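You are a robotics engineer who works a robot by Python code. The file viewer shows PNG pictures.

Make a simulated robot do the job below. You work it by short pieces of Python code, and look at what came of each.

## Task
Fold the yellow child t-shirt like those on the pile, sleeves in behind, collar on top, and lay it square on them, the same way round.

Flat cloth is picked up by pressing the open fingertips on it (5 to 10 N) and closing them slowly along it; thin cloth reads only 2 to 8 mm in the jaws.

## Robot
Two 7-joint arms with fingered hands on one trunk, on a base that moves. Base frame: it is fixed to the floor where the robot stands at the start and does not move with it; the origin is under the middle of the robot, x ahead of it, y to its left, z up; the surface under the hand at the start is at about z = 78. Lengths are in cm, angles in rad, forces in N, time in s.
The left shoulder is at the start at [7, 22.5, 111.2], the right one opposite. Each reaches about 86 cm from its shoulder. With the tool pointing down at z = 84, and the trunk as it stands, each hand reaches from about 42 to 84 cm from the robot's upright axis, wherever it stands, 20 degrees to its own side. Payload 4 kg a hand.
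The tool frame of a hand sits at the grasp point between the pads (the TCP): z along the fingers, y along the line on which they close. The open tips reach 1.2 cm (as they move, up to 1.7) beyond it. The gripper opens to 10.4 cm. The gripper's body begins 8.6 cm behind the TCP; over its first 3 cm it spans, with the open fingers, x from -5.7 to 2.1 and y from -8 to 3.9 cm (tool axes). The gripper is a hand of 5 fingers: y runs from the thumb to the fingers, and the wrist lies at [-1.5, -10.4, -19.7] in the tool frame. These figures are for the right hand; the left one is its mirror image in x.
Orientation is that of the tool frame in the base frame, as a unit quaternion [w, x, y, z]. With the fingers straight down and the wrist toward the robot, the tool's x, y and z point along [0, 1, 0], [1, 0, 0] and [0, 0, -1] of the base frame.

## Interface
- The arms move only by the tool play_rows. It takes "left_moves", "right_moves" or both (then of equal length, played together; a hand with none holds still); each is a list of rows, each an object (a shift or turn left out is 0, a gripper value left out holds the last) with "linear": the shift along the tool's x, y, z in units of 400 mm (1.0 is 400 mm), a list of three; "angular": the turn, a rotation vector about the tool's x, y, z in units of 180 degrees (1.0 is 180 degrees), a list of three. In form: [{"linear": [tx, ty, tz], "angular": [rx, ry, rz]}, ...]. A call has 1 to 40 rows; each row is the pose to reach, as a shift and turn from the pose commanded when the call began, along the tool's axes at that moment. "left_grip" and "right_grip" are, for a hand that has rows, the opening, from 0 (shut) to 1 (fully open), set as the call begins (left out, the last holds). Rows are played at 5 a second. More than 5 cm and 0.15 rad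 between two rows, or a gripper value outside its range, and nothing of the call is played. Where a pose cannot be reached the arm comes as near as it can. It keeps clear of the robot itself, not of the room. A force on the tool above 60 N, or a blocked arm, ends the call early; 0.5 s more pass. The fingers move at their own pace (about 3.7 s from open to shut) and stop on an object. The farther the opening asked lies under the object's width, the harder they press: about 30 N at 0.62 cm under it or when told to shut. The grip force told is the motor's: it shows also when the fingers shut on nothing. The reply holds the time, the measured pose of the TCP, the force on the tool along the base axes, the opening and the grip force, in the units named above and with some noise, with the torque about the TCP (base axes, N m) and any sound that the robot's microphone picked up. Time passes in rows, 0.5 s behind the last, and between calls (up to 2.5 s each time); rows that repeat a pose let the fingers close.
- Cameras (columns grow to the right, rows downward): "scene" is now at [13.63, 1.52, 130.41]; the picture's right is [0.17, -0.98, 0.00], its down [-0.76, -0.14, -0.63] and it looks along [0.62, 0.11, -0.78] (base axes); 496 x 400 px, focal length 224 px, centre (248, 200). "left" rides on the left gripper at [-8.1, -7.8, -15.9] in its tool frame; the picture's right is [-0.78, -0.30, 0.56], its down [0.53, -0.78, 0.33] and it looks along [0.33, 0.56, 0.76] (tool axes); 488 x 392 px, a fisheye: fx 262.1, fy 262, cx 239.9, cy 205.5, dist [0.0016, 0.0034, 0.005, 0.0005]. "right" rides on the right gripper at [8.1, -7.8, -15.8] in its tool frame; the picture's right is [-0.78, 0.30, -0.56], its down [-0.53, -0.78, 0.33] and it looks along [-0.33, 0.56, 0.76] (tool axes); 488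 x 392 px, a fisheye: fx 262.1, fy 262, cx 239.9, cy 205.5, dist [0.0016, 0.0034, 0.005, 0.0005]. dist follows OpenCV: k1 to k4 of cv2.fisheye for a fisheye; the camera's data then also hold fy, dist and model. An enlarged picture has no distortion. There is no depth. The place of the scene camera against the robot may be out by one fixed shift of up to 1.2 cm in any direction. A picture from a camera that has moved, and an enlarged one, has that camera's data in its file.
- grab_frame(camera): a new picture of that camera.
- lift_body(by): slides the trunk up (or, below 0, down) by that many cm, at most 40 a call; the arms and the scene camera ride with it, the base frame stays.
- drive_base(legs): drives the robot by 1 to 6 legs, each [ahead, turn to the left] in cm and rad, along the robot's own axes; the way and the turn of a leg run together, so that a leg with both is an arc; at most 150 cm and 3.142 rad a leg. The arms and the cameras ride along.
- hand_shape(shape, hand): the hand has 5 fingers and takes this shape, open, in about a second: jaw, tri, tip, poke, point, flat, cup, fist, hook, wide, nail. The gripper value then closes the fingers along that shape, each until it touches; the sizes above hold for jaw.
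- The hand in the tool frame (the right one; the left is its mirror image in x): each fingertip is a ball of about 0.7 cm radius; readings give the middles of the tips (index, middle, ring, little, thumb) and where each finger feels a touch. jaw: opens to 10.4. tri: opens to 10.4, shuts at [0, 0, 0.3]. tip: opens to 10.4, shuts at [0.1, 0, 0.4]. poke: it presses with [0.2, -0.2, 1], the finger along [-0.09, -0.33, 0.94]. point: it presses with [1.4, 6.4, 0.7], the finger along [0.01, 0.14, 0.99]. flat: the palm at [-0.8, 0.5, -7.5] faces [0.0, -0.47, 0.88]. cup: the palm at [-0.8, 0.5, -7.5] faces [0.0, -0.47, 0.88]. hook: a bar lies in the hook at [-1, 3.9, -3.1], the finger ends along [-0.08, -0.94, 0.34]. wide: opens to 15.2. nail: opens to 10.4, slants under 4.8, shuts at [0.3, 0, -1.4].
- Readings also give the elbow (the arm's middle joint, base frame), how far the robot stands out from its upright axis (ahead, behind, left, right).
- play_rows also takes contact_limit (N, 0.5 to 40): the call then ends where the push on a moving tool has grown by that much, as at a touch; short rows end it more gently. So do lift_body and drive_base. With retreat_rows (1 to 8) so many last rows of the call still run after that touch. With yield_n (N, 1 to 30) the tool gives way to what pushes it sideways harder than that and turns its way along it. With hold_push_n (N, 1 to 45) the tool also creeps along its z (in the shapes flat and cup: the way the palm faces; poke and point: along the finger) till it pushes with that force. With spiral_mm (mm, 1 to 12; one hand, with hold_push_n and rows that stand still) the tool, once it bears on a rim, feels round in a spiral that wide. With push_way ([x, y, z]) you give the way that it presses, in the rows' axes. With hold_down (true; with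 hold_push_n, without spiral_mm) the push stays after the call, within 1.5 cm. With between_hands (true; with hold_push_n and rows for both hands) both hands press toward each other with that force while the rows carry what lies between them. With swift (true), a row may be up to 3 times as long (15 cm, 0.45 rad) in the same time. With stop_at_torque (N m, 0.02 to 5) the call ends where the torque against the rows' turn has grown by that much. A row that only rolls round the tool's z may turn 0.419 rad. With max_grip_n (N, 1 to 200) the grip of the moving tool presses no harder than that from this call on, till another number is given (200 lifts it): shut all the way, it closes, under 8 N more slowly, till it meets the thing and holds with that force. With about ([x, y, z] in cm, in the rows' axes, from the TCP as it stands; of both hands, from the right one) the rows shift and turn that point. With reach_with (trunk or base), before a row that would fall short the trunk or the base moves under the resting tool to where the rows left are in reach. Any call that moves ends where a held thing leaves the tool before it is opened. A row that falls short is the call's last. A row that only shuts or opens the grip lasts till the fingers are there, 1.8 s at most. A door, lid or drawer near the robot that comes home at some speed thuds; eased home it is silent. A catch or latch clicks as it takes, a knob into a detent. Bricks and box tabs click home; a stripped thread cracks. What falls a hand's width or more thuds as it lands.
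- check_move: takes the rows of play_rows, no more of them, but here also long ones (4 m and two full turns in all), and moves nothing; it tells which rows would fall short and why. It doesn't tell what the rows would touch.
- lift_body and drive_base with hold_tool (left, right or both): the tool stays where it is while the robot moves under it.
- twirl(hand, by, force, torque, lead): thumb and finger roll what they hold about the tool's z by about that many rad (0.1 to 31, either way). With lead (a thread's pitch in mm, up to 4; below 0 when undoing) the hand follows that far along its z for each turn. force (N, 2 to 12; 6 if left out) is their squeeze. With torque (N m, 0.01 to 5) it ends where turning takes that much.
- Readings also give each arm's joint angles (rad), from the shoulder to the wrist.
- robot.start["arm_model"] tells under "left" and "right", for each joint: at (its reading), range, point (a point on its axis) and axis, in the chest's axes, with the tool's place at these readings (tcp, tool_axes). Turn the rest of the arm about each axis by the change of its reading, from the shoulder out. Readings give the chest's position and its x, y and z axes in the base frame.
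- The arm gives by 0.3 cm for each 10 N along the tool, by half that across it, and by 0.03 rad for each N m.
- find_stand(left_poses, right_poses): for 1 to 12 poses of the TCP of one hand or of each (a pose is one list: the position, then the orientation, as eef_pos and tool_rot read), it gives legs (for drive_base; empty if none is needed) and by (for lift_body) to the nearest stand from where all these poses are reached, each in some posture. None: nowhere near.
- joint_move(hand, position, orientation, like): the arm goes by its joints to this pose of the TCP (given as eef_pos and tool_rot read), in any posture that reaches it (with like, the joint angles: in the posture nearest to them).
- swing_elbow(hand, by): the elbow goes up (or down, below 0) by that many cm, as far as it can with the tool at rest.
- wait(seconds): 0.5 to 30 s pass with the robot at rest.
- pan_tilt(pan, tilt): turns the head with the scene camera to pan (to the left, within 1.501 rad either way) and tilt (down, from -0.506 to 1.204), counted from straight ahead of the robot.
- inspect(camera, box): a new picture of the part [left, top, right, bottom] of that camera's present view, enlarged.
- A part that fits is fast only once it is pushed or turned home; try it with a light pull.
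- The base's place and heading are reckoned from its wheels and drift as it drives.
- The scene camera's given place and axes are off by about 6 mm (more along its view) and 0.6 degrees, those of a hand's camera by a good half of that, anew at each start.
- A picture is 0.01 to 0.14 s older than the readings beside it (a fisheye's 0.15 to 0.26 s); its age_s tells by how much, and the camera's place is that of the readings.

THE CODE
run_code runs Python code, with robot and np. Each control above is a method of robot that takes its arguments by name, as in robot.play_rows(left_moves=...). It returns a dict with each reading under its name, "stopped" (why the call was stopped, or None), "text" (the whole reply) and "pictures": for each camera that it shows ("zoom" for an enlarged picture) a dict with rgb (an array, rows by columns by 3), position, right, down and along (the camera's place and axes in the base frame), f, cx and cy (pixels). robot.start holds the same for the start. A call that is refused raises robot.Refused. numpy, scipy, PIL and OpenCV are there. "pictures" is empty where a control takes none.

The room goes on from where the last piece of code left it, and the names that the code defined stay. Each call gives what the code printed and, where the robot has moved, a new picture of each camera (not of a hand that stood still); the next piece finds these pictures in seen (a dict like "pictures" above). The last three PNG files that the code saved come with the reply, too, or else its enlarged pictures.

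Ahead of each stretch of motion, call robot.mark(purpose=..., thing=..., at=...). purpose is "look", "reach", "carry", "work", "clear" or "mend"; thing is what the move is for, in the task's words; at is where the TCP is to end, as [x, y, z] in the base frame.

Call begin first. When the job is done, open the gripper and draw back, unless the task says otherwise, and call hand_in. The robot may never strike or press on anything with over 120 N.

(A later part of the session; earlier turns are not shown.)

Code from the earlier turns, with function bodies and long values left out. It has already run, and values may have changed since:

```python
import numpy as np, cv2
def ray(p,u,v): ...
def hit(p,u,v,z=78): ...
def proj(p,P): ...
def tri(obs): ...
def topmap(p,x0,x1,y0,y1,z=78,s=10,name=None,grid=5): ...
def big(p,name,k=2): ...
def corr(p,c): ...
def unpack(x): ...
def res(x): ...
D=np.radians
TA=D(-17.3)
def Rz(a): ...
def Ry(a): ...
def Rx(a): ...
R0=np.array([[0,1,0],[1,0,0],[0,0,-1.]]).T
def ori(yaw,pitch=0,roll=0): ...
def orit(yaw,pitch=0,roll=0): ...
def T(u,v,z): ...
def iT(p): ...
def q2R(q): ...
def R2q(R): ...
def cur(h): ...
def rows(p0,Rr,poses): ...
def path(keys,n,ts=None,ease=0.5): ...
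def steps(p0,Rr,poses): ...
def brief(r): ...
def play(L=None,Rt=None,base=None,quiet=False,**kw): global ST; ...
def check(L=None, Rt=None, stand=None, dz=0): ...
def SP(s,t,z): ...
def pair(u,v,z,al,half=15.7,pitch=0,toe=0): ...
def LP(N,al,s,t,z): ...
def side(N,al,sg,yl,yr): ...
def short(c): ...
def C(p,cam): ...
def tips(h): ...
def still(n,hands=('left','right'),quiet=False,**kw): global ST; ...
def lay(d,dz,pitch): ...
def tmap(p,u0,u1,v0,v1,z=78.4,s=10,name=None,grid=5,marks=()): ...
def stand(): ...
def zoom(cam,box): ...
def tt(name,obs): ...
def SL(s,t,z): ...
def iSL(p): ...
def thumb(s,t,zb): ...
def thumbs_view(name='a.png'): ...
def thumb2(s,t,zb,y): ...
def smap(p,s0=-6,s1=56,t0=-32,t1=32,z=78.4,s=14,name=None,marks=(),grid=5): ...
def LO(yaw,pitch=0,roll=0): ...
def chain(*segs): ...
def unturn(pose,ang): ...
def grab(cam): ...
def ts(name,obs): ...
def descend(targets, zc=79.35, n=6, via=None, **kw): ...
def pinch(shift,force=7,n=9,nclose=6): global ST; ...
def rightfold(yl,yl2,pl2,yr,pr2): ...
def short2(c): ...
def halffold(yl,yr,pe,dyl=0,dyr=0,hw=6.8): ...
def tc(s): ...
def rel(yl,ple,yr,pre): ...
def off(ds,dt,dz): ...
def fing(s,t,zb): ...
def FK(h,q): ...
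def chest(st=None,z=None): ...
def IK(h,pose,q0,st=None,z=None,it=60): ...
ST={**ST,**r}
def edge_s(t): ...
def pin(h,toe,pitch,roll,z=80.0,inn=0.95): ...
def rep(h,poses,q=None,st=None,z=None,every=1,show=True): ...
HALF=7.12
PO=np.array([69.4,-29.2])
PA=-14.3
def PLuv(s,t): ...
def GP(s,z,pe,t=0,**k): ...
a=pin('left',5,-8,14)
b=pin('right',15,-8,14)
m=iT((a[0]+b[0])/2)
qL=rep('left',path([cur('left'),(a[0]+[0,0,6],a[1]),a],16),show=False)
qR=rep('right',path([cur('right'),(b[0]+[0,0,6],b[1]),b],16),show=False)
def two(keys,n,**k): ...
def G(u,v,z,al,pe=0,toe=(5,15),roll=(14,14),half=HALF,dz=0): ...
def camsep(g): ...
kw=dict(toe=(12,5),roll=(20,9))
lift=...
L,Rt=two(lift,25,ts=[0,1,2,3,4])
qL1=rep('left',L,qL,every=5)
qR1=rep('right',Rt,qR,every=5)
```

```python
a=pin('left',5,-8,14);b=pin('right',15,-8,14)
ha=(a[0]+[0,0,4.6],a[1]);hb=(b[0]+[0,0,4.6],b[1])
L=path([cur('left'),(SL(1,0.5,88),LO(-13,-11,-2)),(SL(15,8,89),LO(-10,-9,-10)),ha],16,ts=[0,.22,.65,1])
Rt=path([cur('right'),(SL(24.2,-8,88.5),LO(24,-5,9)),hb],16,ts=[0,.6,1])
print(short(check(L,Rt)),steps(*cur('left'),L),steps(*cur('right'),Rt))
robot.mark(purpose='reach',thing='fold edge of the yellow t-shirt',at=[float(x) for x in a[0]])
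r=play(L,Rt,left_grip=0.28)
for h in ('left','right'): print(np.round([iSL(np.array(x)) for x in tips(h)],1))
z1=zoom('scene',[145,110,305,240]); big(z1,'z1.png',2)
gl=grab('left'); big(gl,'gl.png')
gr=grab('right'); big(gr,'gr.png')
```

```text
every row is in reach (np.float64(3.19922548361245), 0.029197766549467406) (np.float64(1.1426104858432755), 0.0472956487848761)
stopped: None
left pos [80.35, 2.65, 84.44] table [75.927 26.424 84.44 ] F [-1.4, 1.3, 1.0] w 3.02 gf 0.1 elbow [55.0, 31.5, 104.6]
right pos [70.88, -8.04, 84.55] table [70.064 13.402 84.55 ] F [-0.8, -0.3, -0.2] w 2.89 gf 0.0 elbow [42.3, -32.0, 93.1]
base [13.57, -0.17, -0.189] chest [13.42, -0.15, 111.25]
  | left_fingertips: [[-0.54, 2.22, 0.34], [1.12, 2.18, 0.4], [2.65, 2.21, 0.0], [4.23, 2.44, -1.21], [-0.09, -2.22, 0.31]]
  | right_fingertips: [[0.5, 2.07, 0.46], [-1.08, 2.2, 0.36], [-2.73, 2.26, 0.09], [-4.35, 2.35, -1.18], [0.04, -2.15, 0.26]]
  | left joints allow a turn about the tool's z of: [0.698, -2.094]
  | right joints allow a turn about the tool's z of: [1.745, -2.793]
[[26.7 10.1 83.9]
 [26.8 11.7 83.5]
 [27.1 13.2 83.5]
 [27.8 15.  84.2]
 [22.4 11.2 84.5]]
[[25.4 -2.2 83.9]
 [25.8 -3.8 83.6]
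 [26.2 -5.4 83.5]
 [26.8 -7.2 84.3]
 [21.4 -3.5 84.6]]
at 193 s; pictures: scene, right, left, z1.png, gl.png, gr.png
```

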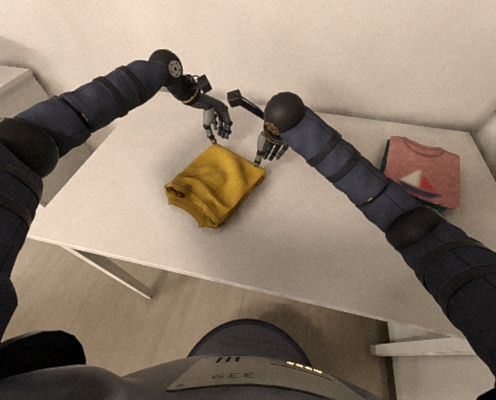

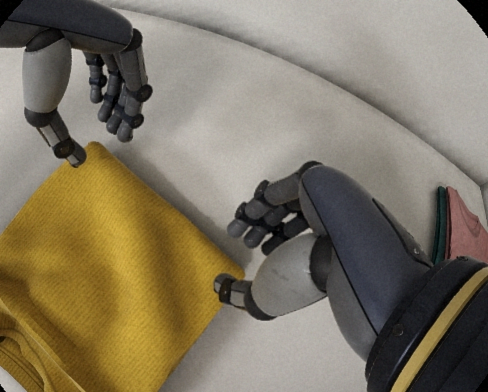

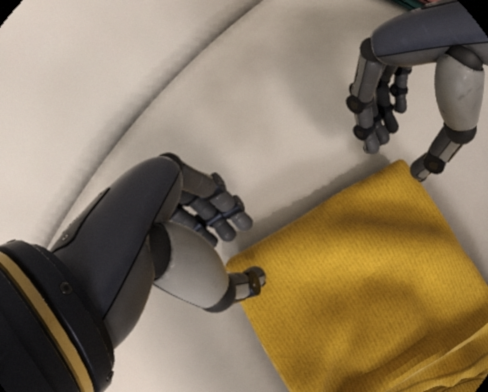

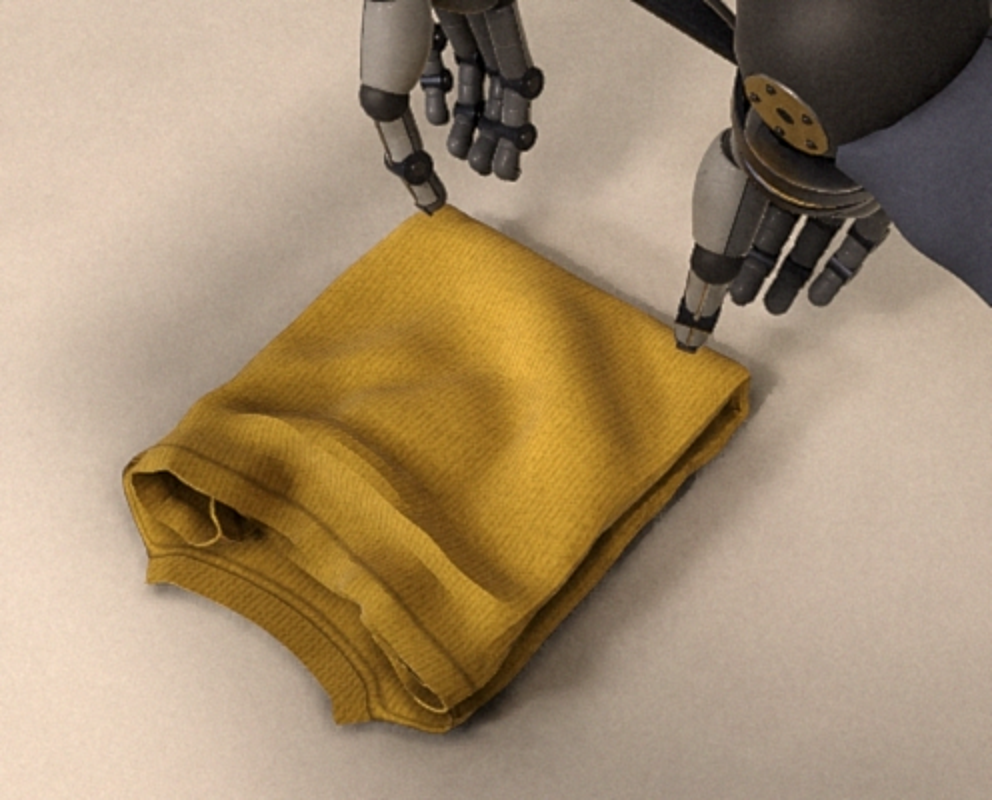

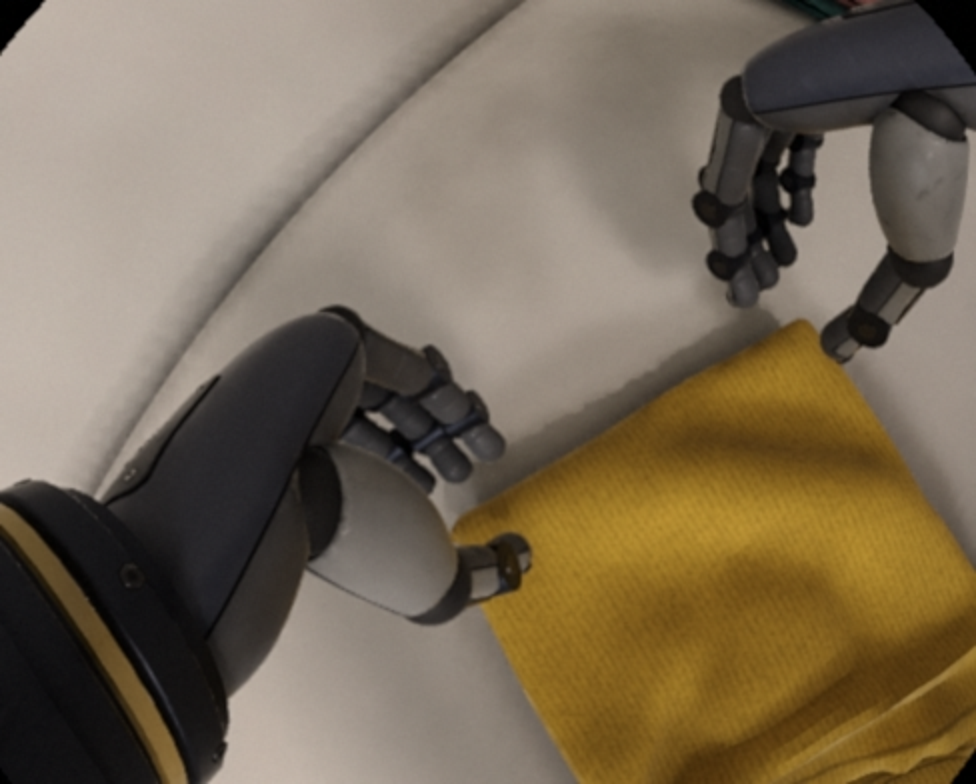

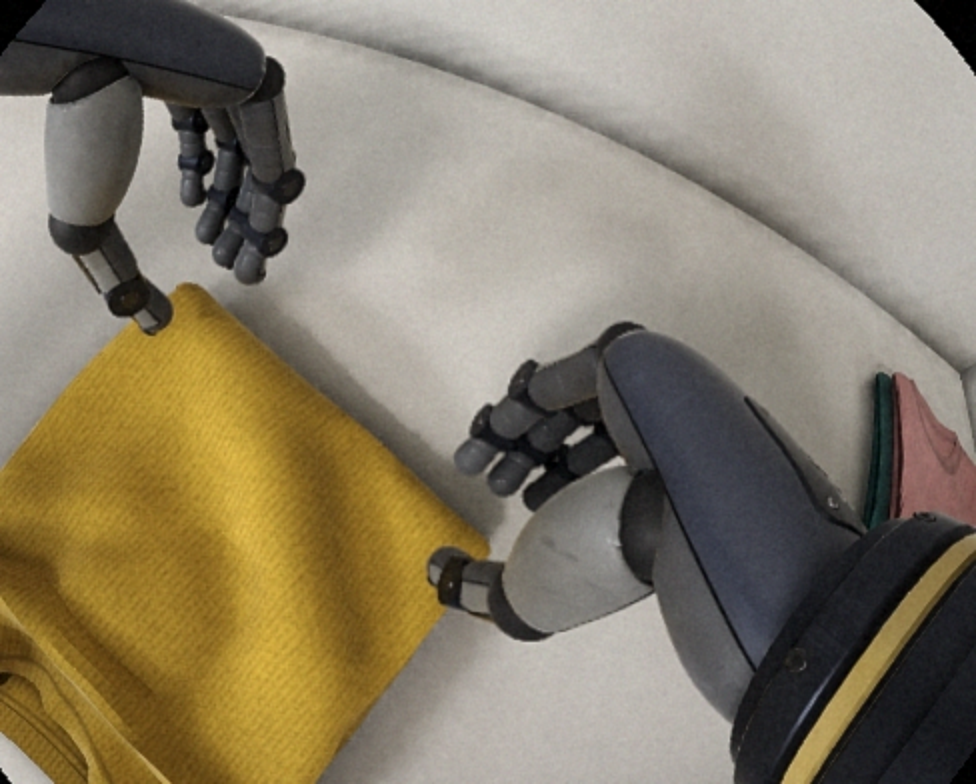

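```python
ts('L far',[(gl,454/2,524/2),(gr,188/2,284/2),(z1,445/2,204/2)])
ts('R far',[(gl,806/2,321/2),(gr,489/2,547/2),(z1,749/2,374/2)])
for zz in (79.8,80.5):
    print(zz,[np.round(iSL(hit(gl,u/2,v/2,zz)),1) for u,v in [(480,506),(550,466),(650,408),(750,348)]])
    print(zz,[np.round(iSL(hit(gr,u/2,v/2,zz)),1) for u,v in [(230,318),(300,384),(400,466),(470,528)]])
zp=zoom('scene',[365,120,480,215]); big(zp,'zp.png',2)
smap(z1,-4,32,-12,22,z=80.0,s=24,name='a.png')
tmap(zp,60,100,-52,-12,z=81.4,s=22,name='b.png')
```

```text
L far [25.495 13.199 81.066] [0.21 0.33 0.24]
R far [24.006 -5.576 80.724] [0.08 0.23 0.15]
79.8 [array([26.2, 12.1, 79.8]), array([25.9,  8.3, 79.8]), array([25.5,  3. , 79.8]), array([24.9, -2.8, 79.8])]
79.8 [array([25.6, 10.9, 79.8]), array([25.1,  5.9, 79.8]), array([24.8, -0.1, 79.8]), array([24.4, -4.4, 79.8])]
80.5 [array([25.9, 12. , 80.5]), array([25.7,  8.3, 80.5]), array([25.3,  3.1, 80.5]), array([24.7, -2.5, 80.5])]
80.5 [array([25.4, 10.6, 80.5]), array([24.9,  5.7, 80.5]), array([24.6, -0.1, 80.5]), array([24.2, -4.2, 80.5])]
at 193 s; pictures: zp.png, a.png, b.png
```

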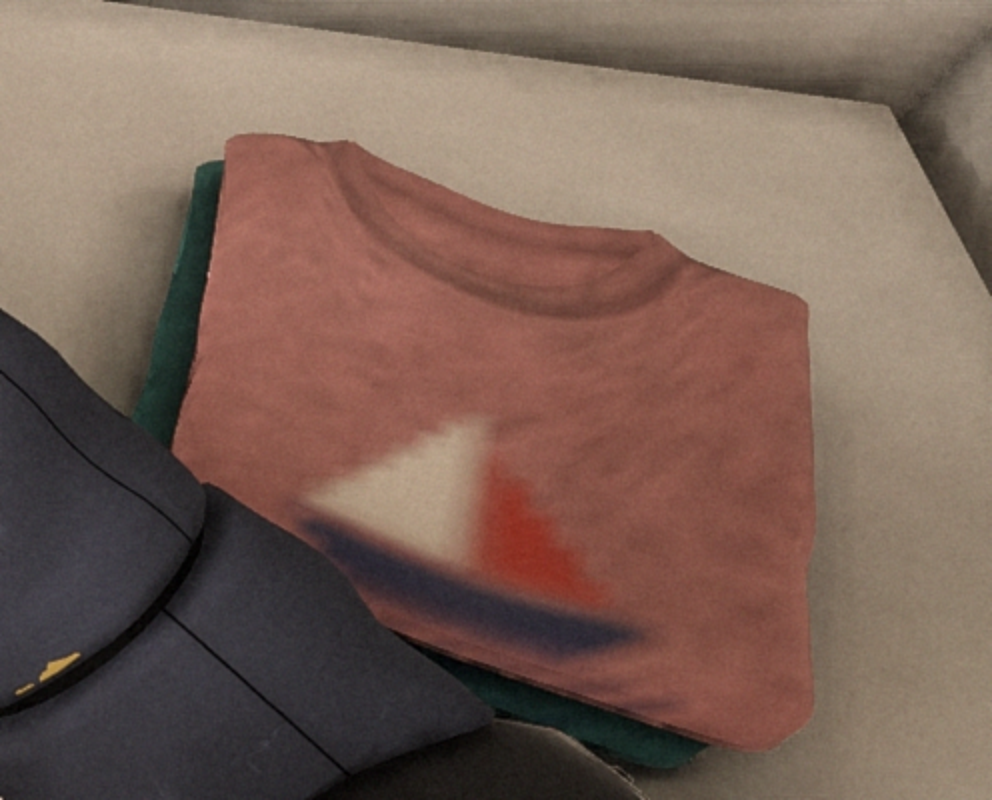

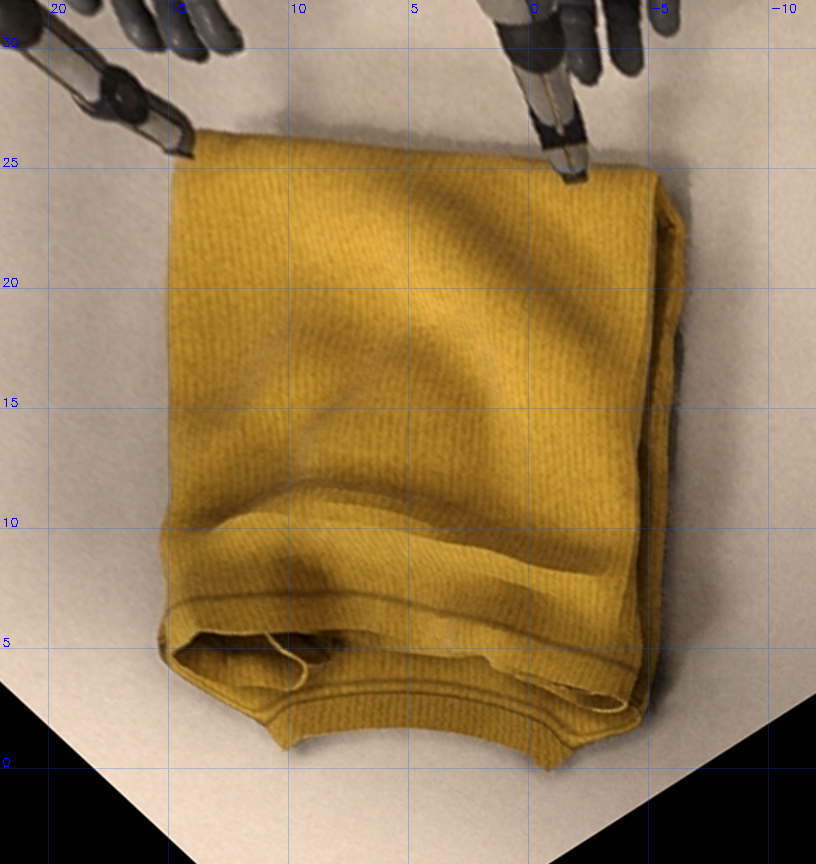

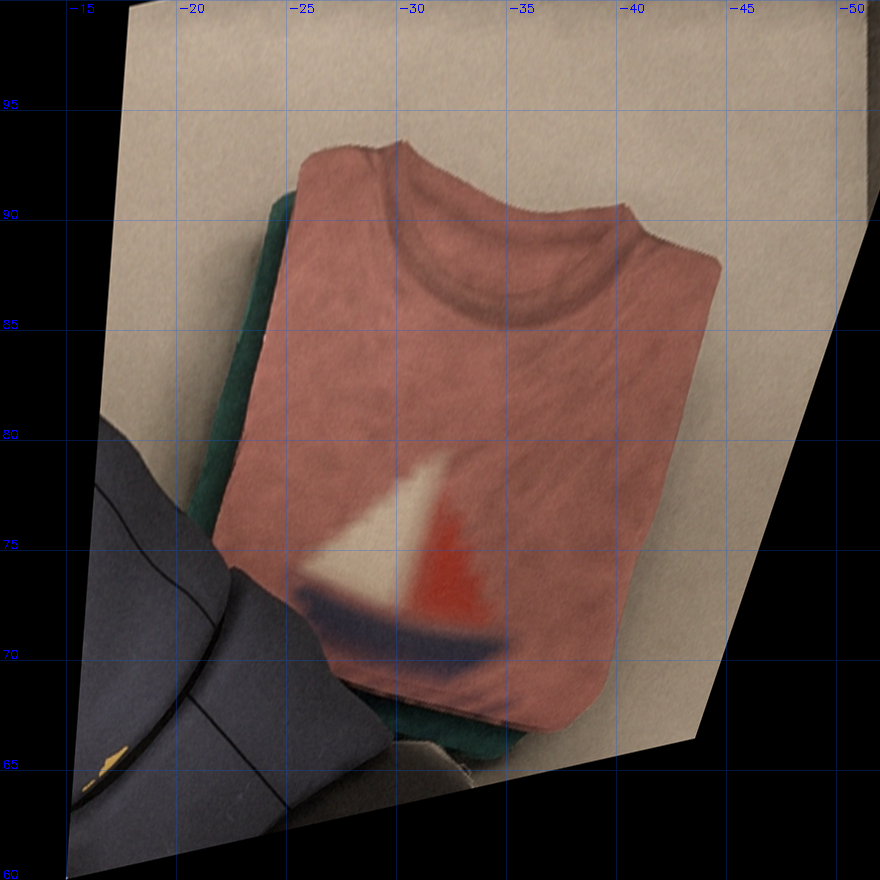

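```python
a2=(a[0]+off(0.45,-0.15,0),a[1]);b2=(b[0]+off(0.35,0.25,0),b[1])
r=descend({'left':a2,'right':b2},zc=79.85,n=4)
for h in ('left','right'): print(np.round([iSL(np.array(x)) for x in tips(h)],1))
zl=zoom('left',[150,150,350,350]); big(zl,'zl.png',2)
zr=zoom('right',[140,150,340,350]); big(zr,'zr.png',2)
z1=zoom('scene',[145,110,305,240]); big(z1,'z1.png',2)
```

```text
stopped in row 6 (right hand): the force on the tool changed by as much as was asked; the commanded pose now lies on the row's line, as far along as the tool got {'left': (array([25.01 , 10.868, 79.78 ]), [1.2, 1.2, 2.3]), 'right': (array([23.962, -2.954, 79.85 ]), [0.4, 0.6, -0.4])}
[[27.1  9.9 79.3]
 [27.2 11.5 78.8]
 [27.5 13.1 78.8]
 [28.1 14.8 79.6]
 [22.7 11.1 79.9]]
[[25.8 -2.  79.2]
 [26.1 -3.6 78.9]
 [26.5 -5.3 78.9]
 [27.1 -6.9 79.6]
 [21.8 -3.3 79.9]]
at 196 s; pictures: scene, right, left, zl.png, zr.png, z1.png
```

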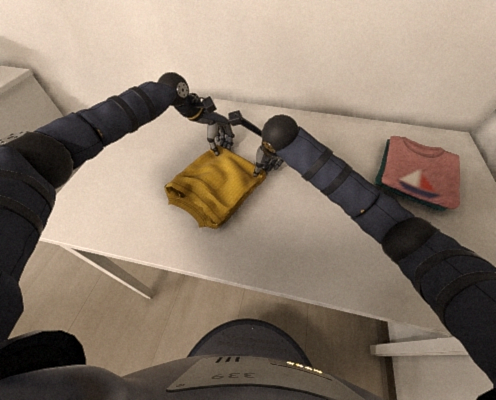

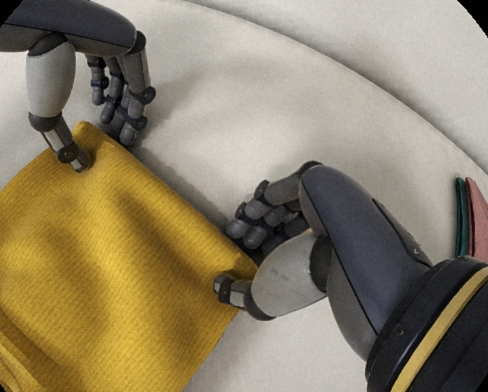

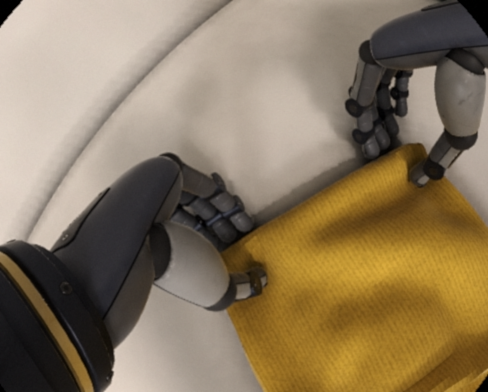

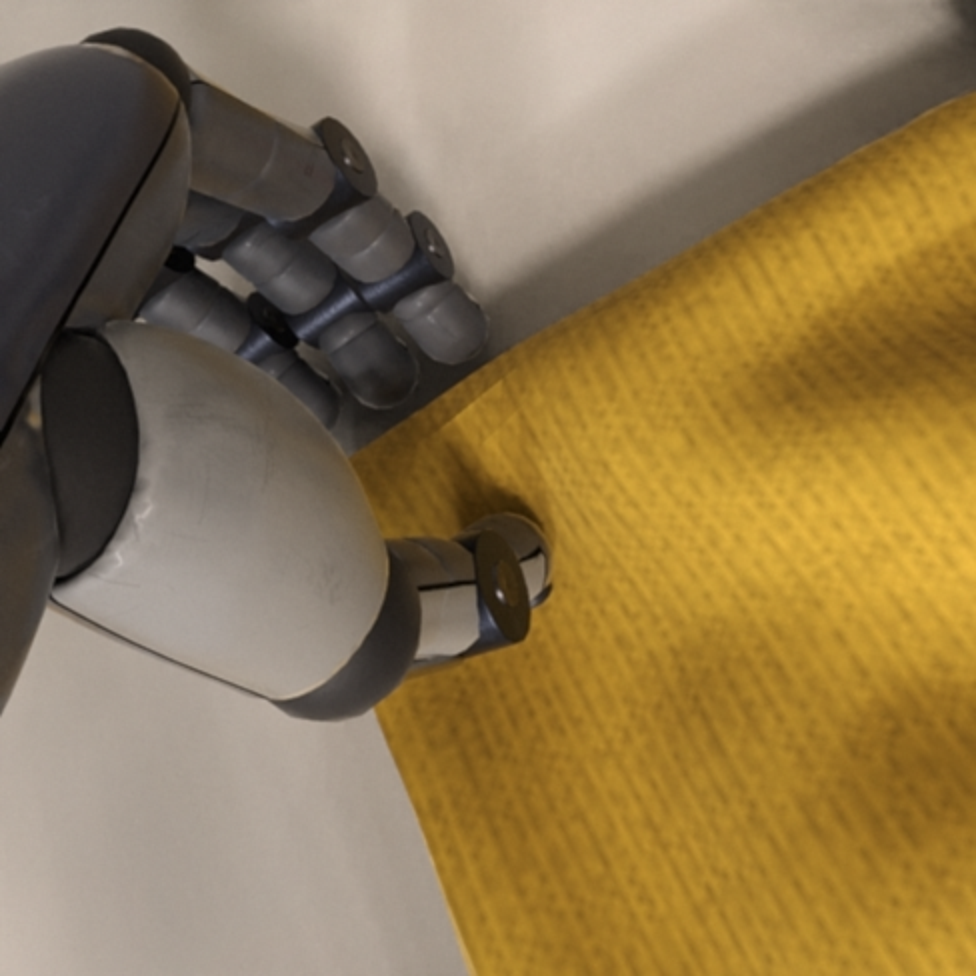

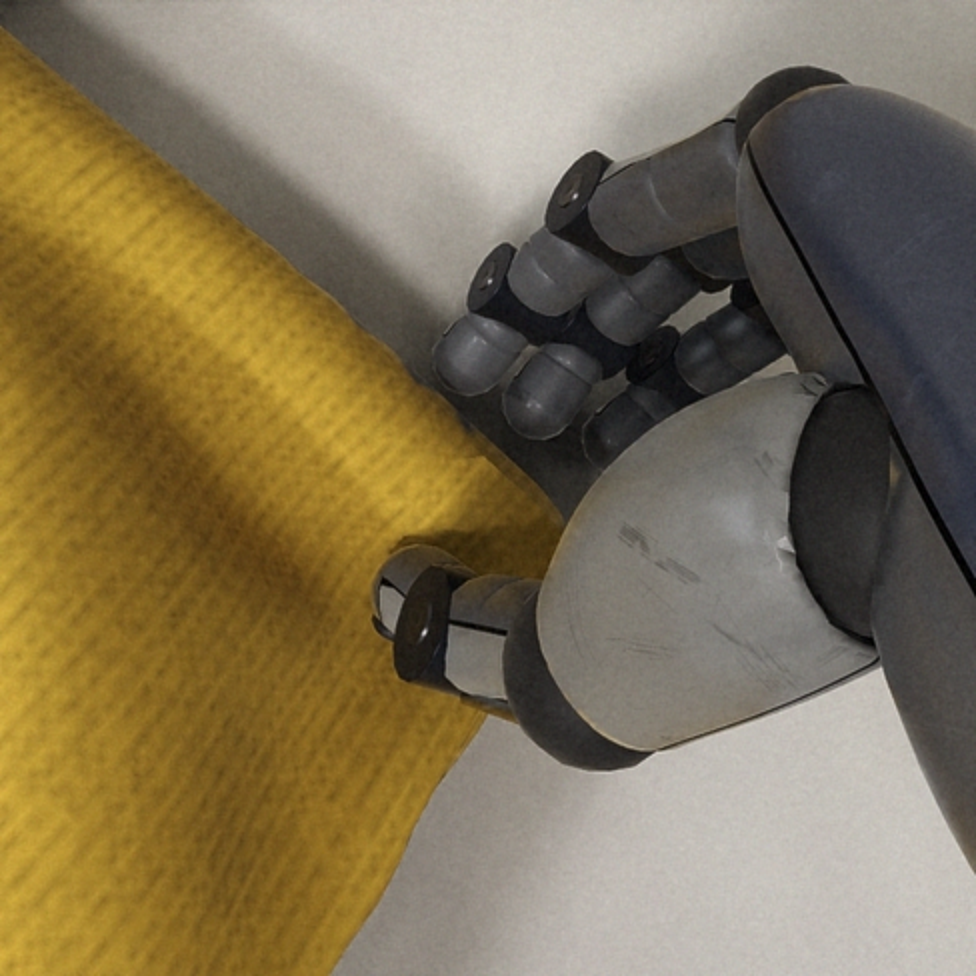

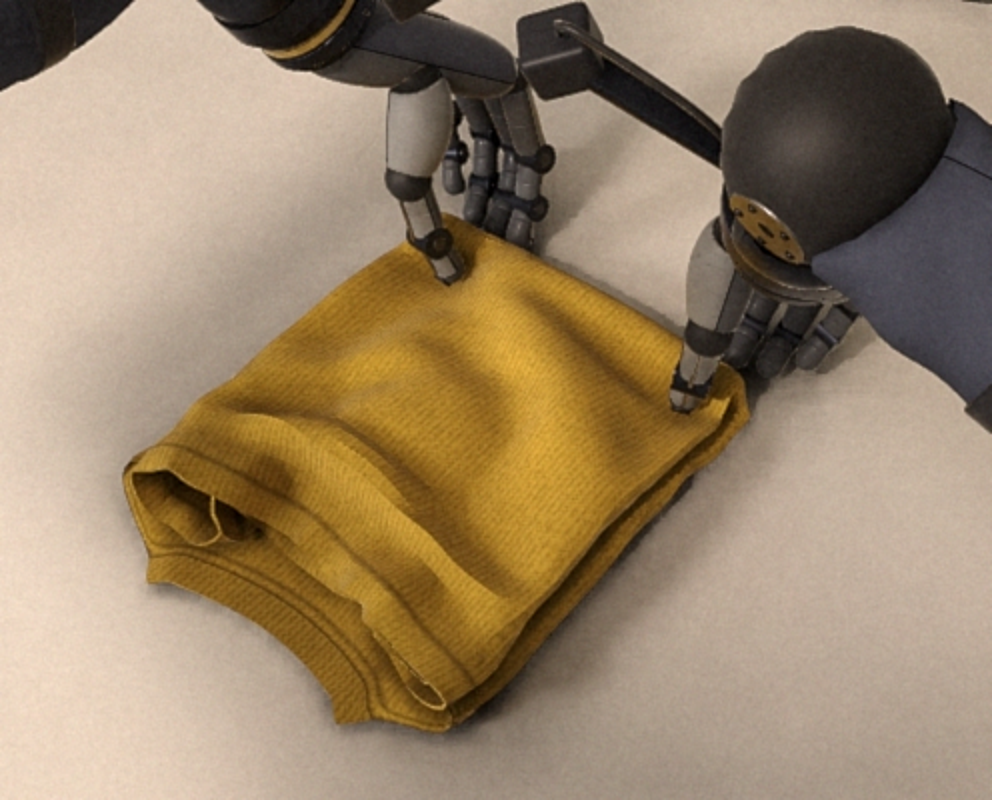

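```python
robot.mark(purpose='work',thing='fold edge of the yellow t-shirt',at=[float(x) for x in cur('left')[0]])
r=pinch({'left':-1.05,'right':-1.0},n=8,nclose=5)
for h in ('left','right'): print(np.round([iSL(np.array(x)) for x in tips(h)],1))
zl=zoom('left',[150,150,350,350]); big(zl,'zl.png',2)
zr=zoom('right',[20,80,320,340]); big(zr,'zr.png',2)
z1=zoom('scene',[145,110,305,240]); big(z1,'z1.png',2)
```

```text
{'left': (array([25.011, 10.718, 79.73 ]), [0.8, -0.5, 8.0]), 'right': (array([23.949, -2.888, 79.76 ]), [1.5, -1.0, 7.7])}
stopped: None
left pos [79.71, 2.9, 79.77] table [75.242 26.473 79.77 ] F [1.4, -2.1, 6.1] w 0.0 gf 30.1 elbow [54.3, 31.6, 102.2]
right pos [70.35, -7.45, 79.66] table [69.383 13.807 79.66 ] F [1.2, -0.1, 7.3] w 0.0 gf 29.8 elbow [40.7, -31.6, 90.7]
base [13.57, -0.17, -0.189] chest [13.23, -0.14, 111.26]
  | left_mean force: [1.4, -2.72, 5.85]
  | left_fingertips: [[-0.6, 0.48, 0.57], [1.07, 0.44, 0.56], [2.82, 0.08, 0.08], [4.34, 0.06, -1.21], [-0.08, -1.15, 0.42]]
  | right_mean force: [2.03, 0.36, 6.74]
  | right_fingertips: [[0.77, 0.68, 0.43], [-0.73, 0.59, 0.4], [-2.7, 0.12, 0.07], [-4.3, 0.13, -1.2], [0.22, -1.13, 0.36]]
  | right_touch: [-, [-1.0, 0.53, 1.35], -, -, -]
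  | left joints allow a turn about the tool's z of: [0.698, -2.094]
  | right joints allow a turn about the tool's z of: [1.571, -2.618]
[[24.3 10.1 79.3]
 [24.4 11.7 78.9]
 [24.4 13.5 79. ]
 [24.8 15.3 79.9]
 [22.8 10.8 79.5]]
[[23.3 -2.1 79.3]
 [23.4 -3.6 79. ]
 [23.3 -5.6 78.9]
 [23.8 -7.4 79.7]
 [21.6 -3.  79.5]]
at 200 s; pictures: scene, right, left, zl.png, zr.png, z1.png
```

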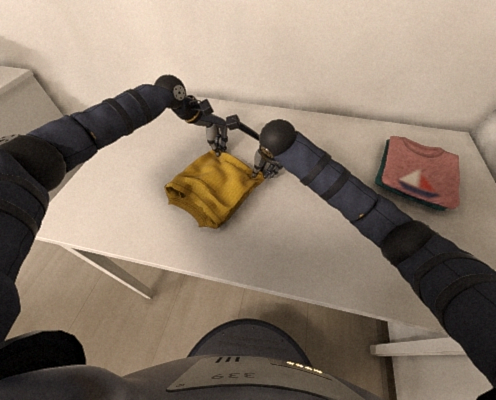

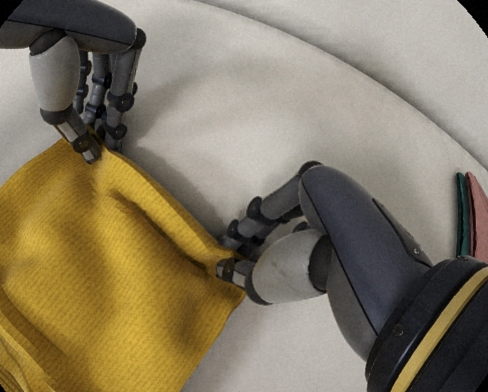

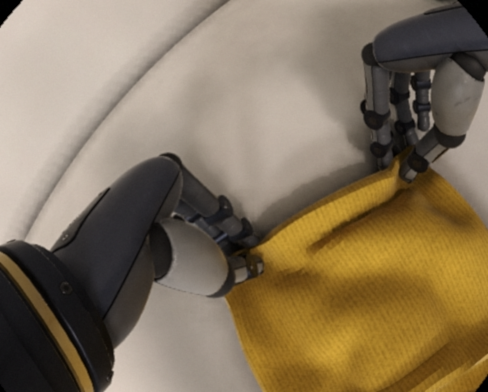

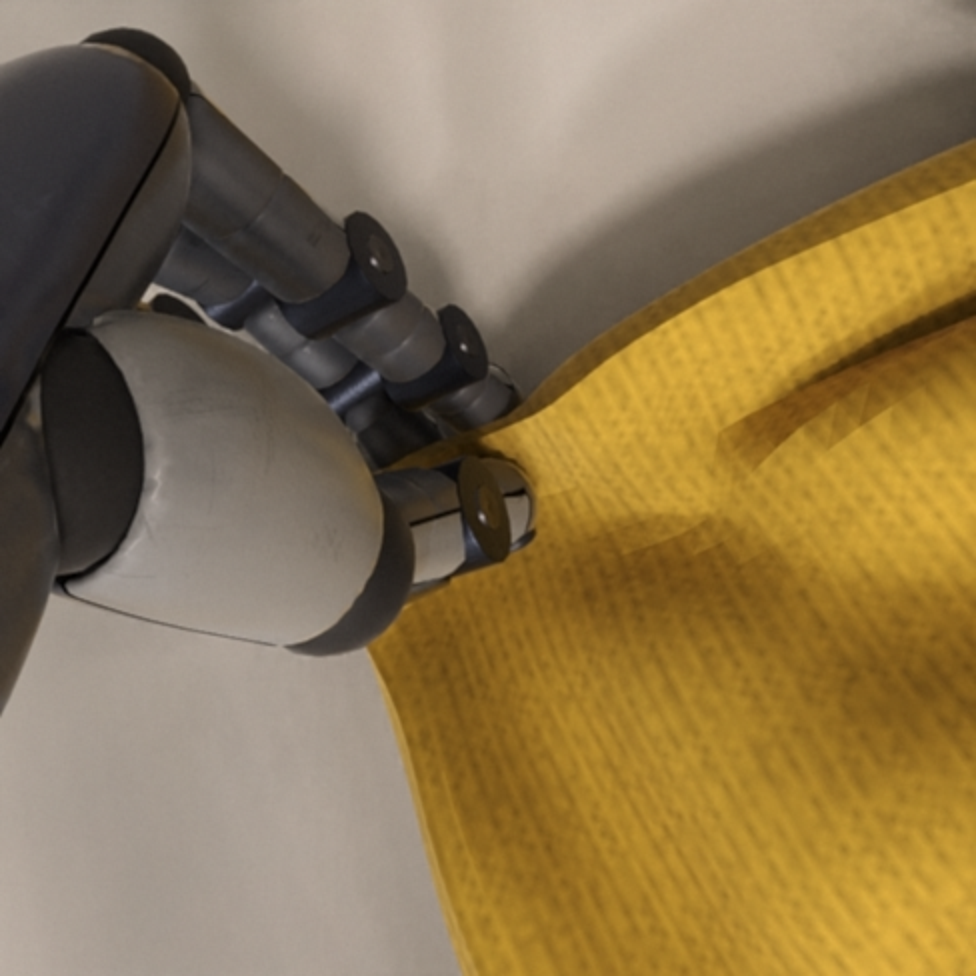

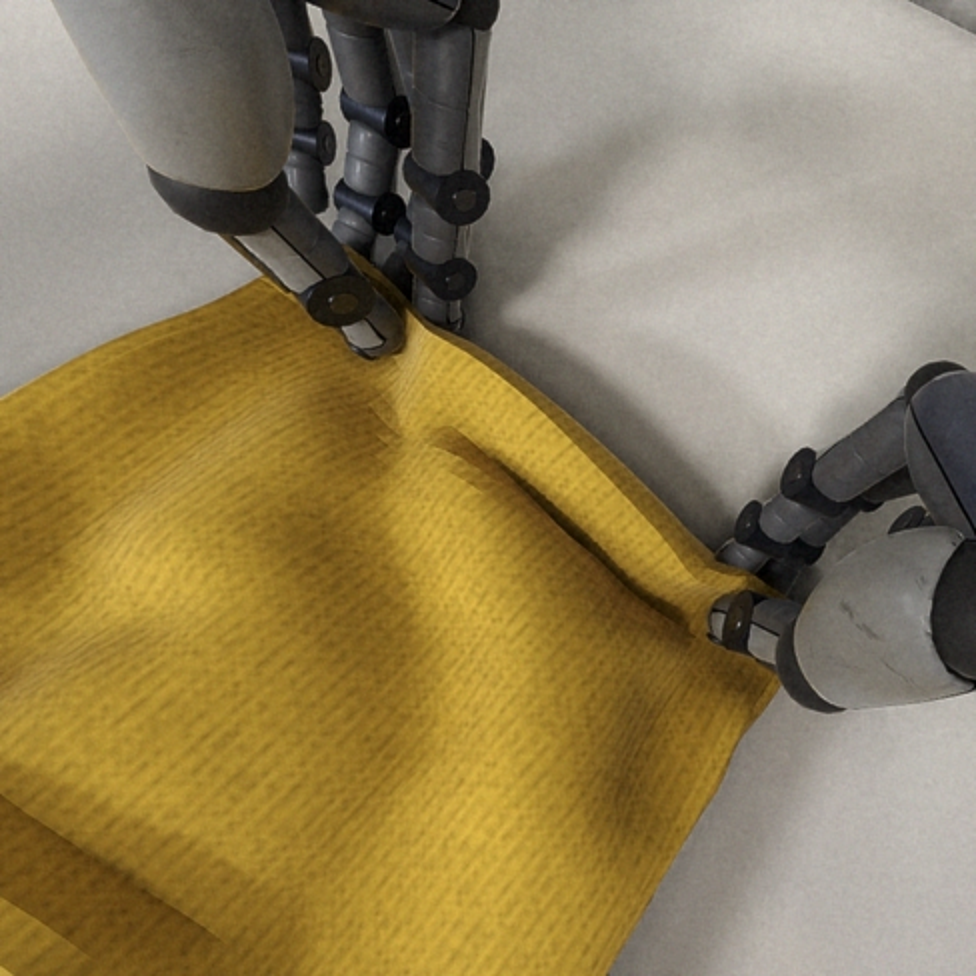

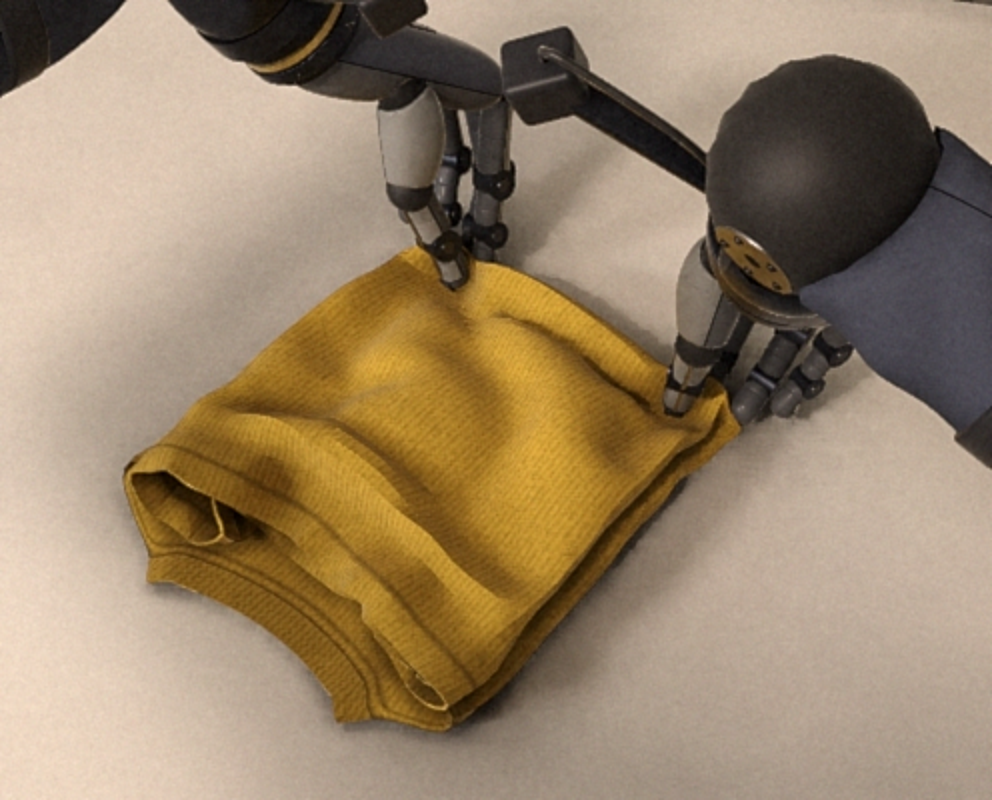

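```python
cl,cr=cur('left'),cur('right')
mm=iT((cl[0]+cr[0])/2);HALF=float(np.linalg.norm(cl[0]-cr[0])/2);print(mm,HALF)
lift=[[cl,cr],G(mm[0]-1.8,mm[1]+.8,87,-24.5,3,half=HALF),G(mm[0]-5.5,mm[1]+2.3,98,-23,10,half=HALF,toe=(5,13)),G(mm[0]-6,mm[1]+1,106.5,-17,15,half=HALF,toe=(6,12))]
L,Rt=two(lift,20,ts=[0,.9,2.1,3.1],ease=.5)
print(short(check(L,Rt)),steps(*cl,L),steps(*cr,Rt))
rep('left',L,every=5);rep('right',Rt,every=5)
```

```text
[72.312 20.14  79.715] 6.977538964420048
every row is in reach (np.float64(1.9906202378946916), 0.02219878581209568) (np.float64(1.9773767882290951), 0.022198785812095622)
left 4 [ 1.28  0.66 -1.29  1.27  1.58 -1.06 -0.02] 0.0 [ 41.  49. 104.] [ 70.  37. 105.]
left 9 [ 1.36  0.82 -1.23  1.5   1.6  -1.11  0.08] 0.0 [ 38.  52. 107.] [ 65.  39. 112.]
left 14 [ 1.46  0.91 -1.17  1.65  1.61 -1.15  0.22] 0.0 [ 36.  54. 110.] [ 61.  39. 119.]
left 19 [ 1.54  0.92 -1.14  1.71  1.59 -1.19  0.34] 0.0 [ 36.  54. 112.] [ 59.  38. 124.]
right 4 [ 0.93  0.13 -0.98  1.65  0.38 -1.7   1.39] 0.0 [ 49. -17.  92.] [ 59.  10. 105.]
right 9 [ 1.05  0.05 -0.97  1.76  0.38 -1.93  1.43] 0.0 [ 51. -15.  96.] [ 55.  12. 112.]
right 14 [ 1.31  0.07 -1.05  1.81  0.58 -2.01  1.54] 0.0 [ 54. -15. 104.] [ 52.  12. 120.]
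right 19 [ 1.44  0.11 -1.02  1.82  0.69 -2.01  1.49] 0.0 [ 55. -16. 108.] [ 51.  10. 124.]
at 200 s; pictures: scene
```

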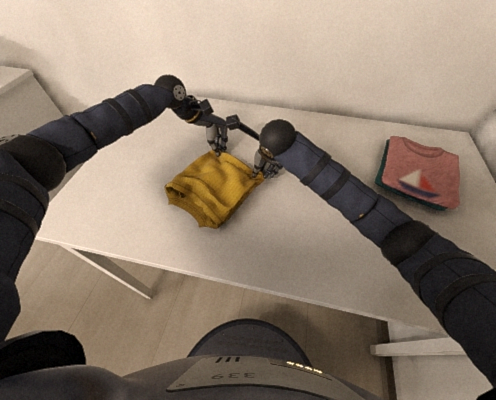

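```python
lift=[[cl,cr],G(mm[0]-1.5,mm[1]+.6,87,-24,2,half=HALF,toe=(5,17)),G(mm[0]-4,mm[1]+.3,98,-18,6,half=HALF,toe=(5,20)),G(mm[0]-3.5,mm[1]-2.5,106.5,-6,12,half=HALF,toe=(6,16))]
L,Rt=two(lift,20,ts=[0,.9,2.1,3.2],ease=.5)
c=short(check(L,Rt));print(c,steps(*cl,L),steps(*cr,Rt))
rep('left',L,every=5);q=rep('right',Rt,every=5)
if 'every row' in c:
    robot.mark(purpose='carry',thing='folded yellow t-shirt',at=[float(x) for x in L[-1][0]])
    r=play(L,Rt)
    g=grab('scene');big(g,'scene.png')
    gl=grab('left'); big(gl,'gl.png')
    gr=grab('right'); big(gr,'gr.png')
```

```text
every row is in reach (np.float64(1.9915812644955149), 0.036837111778378825) (np.float64(1.937149670660928), 0.029530248191212687)
left 4 [ 1.29  0.65 -1.29  1.26  1.58 -1.08 -0.01] 0.0 [ 41.  48. 104.] [ 70.  36. 105.]
left 9 [ 1.4   0.77 -1.26  1.48  1.56 -1.14  0.19] 0.0 [ 39.  51. 108.] [ 66.  37. 113.]
left 14 [ 1.52  0.84 -1.22  1.65  1.51 -1.2   0.45] 0.0 [ 38.  53. 111.] [ 62.  35. 120.]
left 19 [ 1.61  0.82 -1.21  1.73  1.42 -1.25  0.67] 0.0 [ 38.  52. 113.] [ 59.  33. 125.]
right 4 [ 0.93  0.13 -0.97  1.64  0.41 -1.69  1.36] 0.0 [ 49. -17.  93.] [ 59.   9. 105.]
right 9 [ 1.06  0.13 -0.91  1.76  0.51 -1.84  1.28] 0.0 [ 52. -17.  96.] [ 57.   8. 113.]
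right 14 [ 1.2   0.13 -0.83  1.79  0.62 -1.91  1.16] 0.0 [ 53. -17. 101.] [ 57.   7. 121.]
right 19 [ 1.28  0.18 -0.76  1.78  0.69 -1.89  1.02] 0.0 [ 54. -19. 103.] [ 58.   4. 125.]
stopped: None
left pos [73.73, 2.92, 106.07] table [ 69.526  24.713 106.07 ] F [0.4, 3.3, -0.5] w 0.0 gf 30.6 elbow [52.2, 38.6, 112.6]
right pos [68.45, -9.81, 106.06] table [ 68.271  10.989 106.06 ] F [0.6, 2.5, -1.0] w 0.0 gf 29.6 elbow [45.9, -37.4, 108.0]
base [13.57, -0.17, -0.189] chest [13.39, -0.12, 111.23]
  | left_fingertips: [[-0.77, 0.44, 0.57], [0.81, 0.63, 0.5], [2.84, 0.02, 0.06], [4.34, 0.06, -1.21], [-0.08, -1.15, 0.39]]
  | right_fingertips: [[0.77, 0.68, 0.43], [-0.65, 0.7, 0.52], [-2.7, 0.04, -0.09], [-4.3, 0.13, -1.2], [0.29, -1.0, 0.35]]
  | left joints allow a turn about the tool's z of: [2.094, -2.618]
  | right joints allow a turn about the tool's z of: [2.094, -2.618]
at 205 s; pictures: scene, right, left, scene.png, gl.png, gr.png
```

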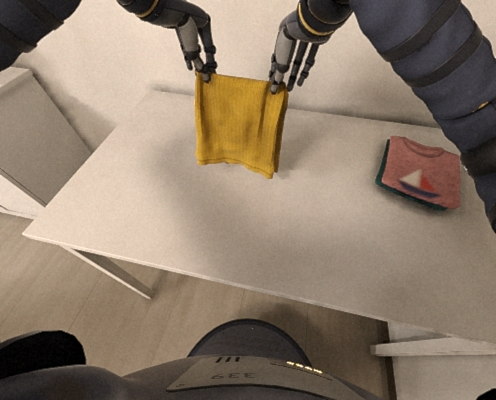

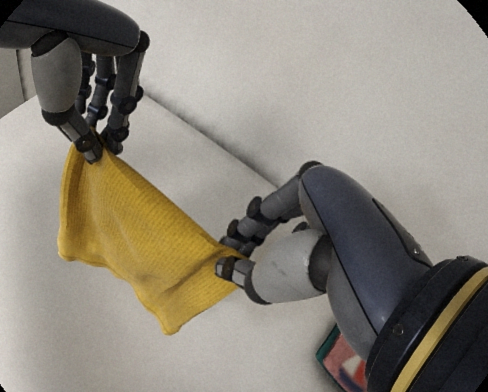

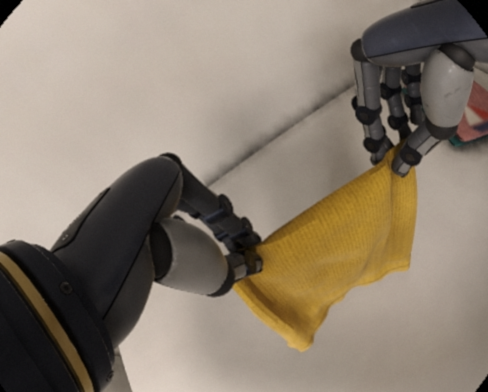

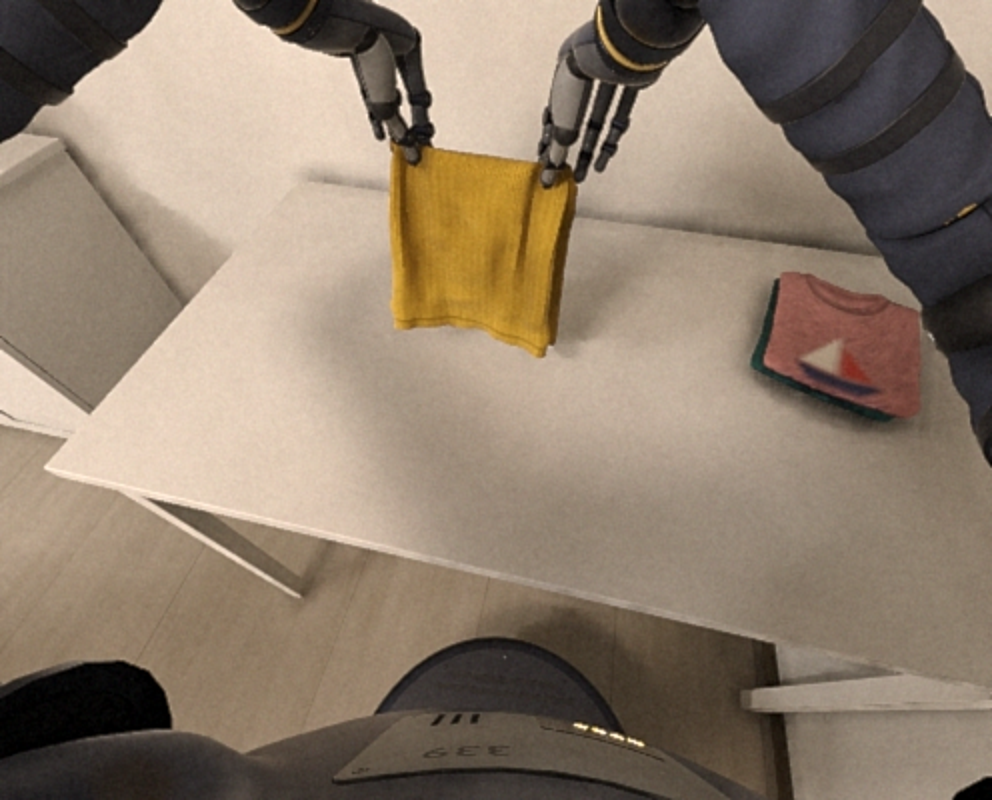

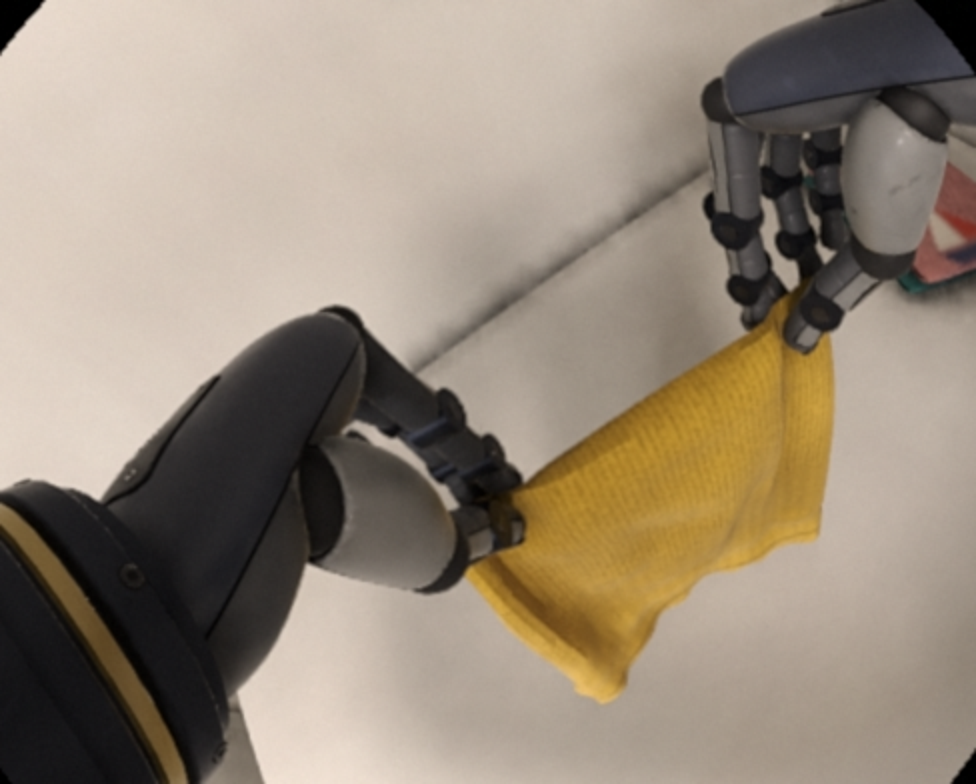

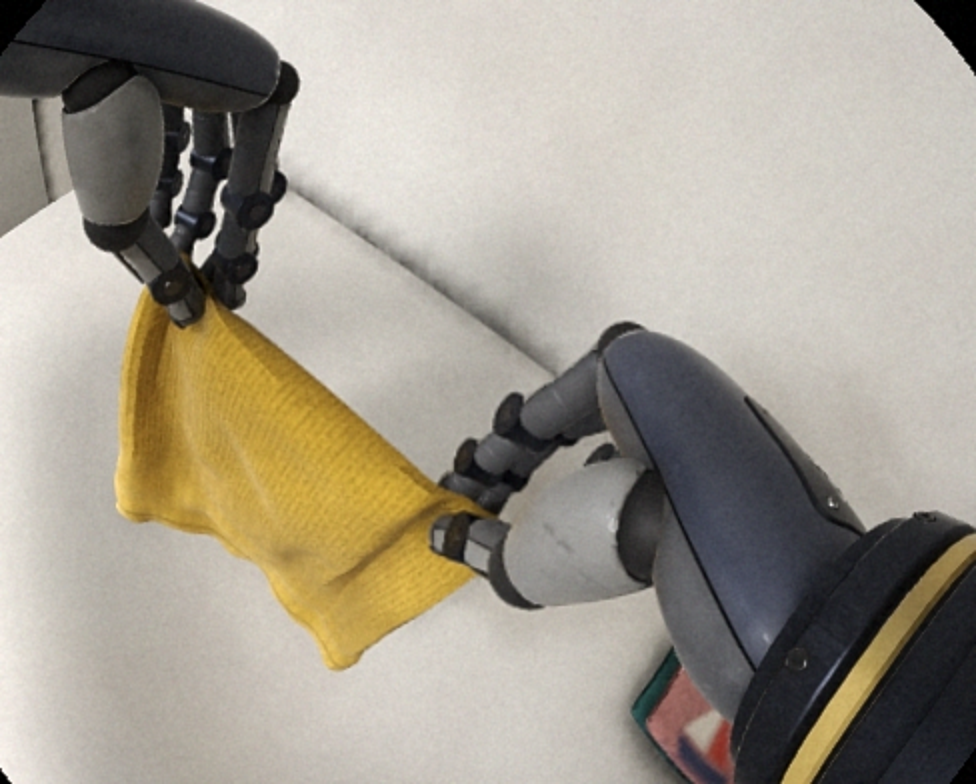

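```python
z1=zoom('scene',[170,55,320,190]); big(z1,'z1.png',2)
zp=zoom('scene',[365,120,480,222]); big(zp,'zp.png',2)
XL=tt('hem L',[(g,398/2,328/2),(gl,606/2,700/2),(gr,124/2,514/2)])
XR=tt('hem R',[(g,543/2,355/2),(gl,816/2,538/2),(gr,336/2,668/2)])
tmap(zp,60,100,-52,-12,z=81.5,s=22,name='b.png',marks=())
print(np.round(iT(cur('left')[0]),1),np.round(iT(cur('right')[0]),1))
```

```text
hem L [62.739 27.543 86.557] [0.1  0.23 0.31]
hem R [63.035  9.26  85.584] [0.48 0.37 0.16]
[ 69.5  24.7 106.1] [ 68.3  11.  106.1]
at 205 s; pictures: z1.png, zp.png, b.png
```

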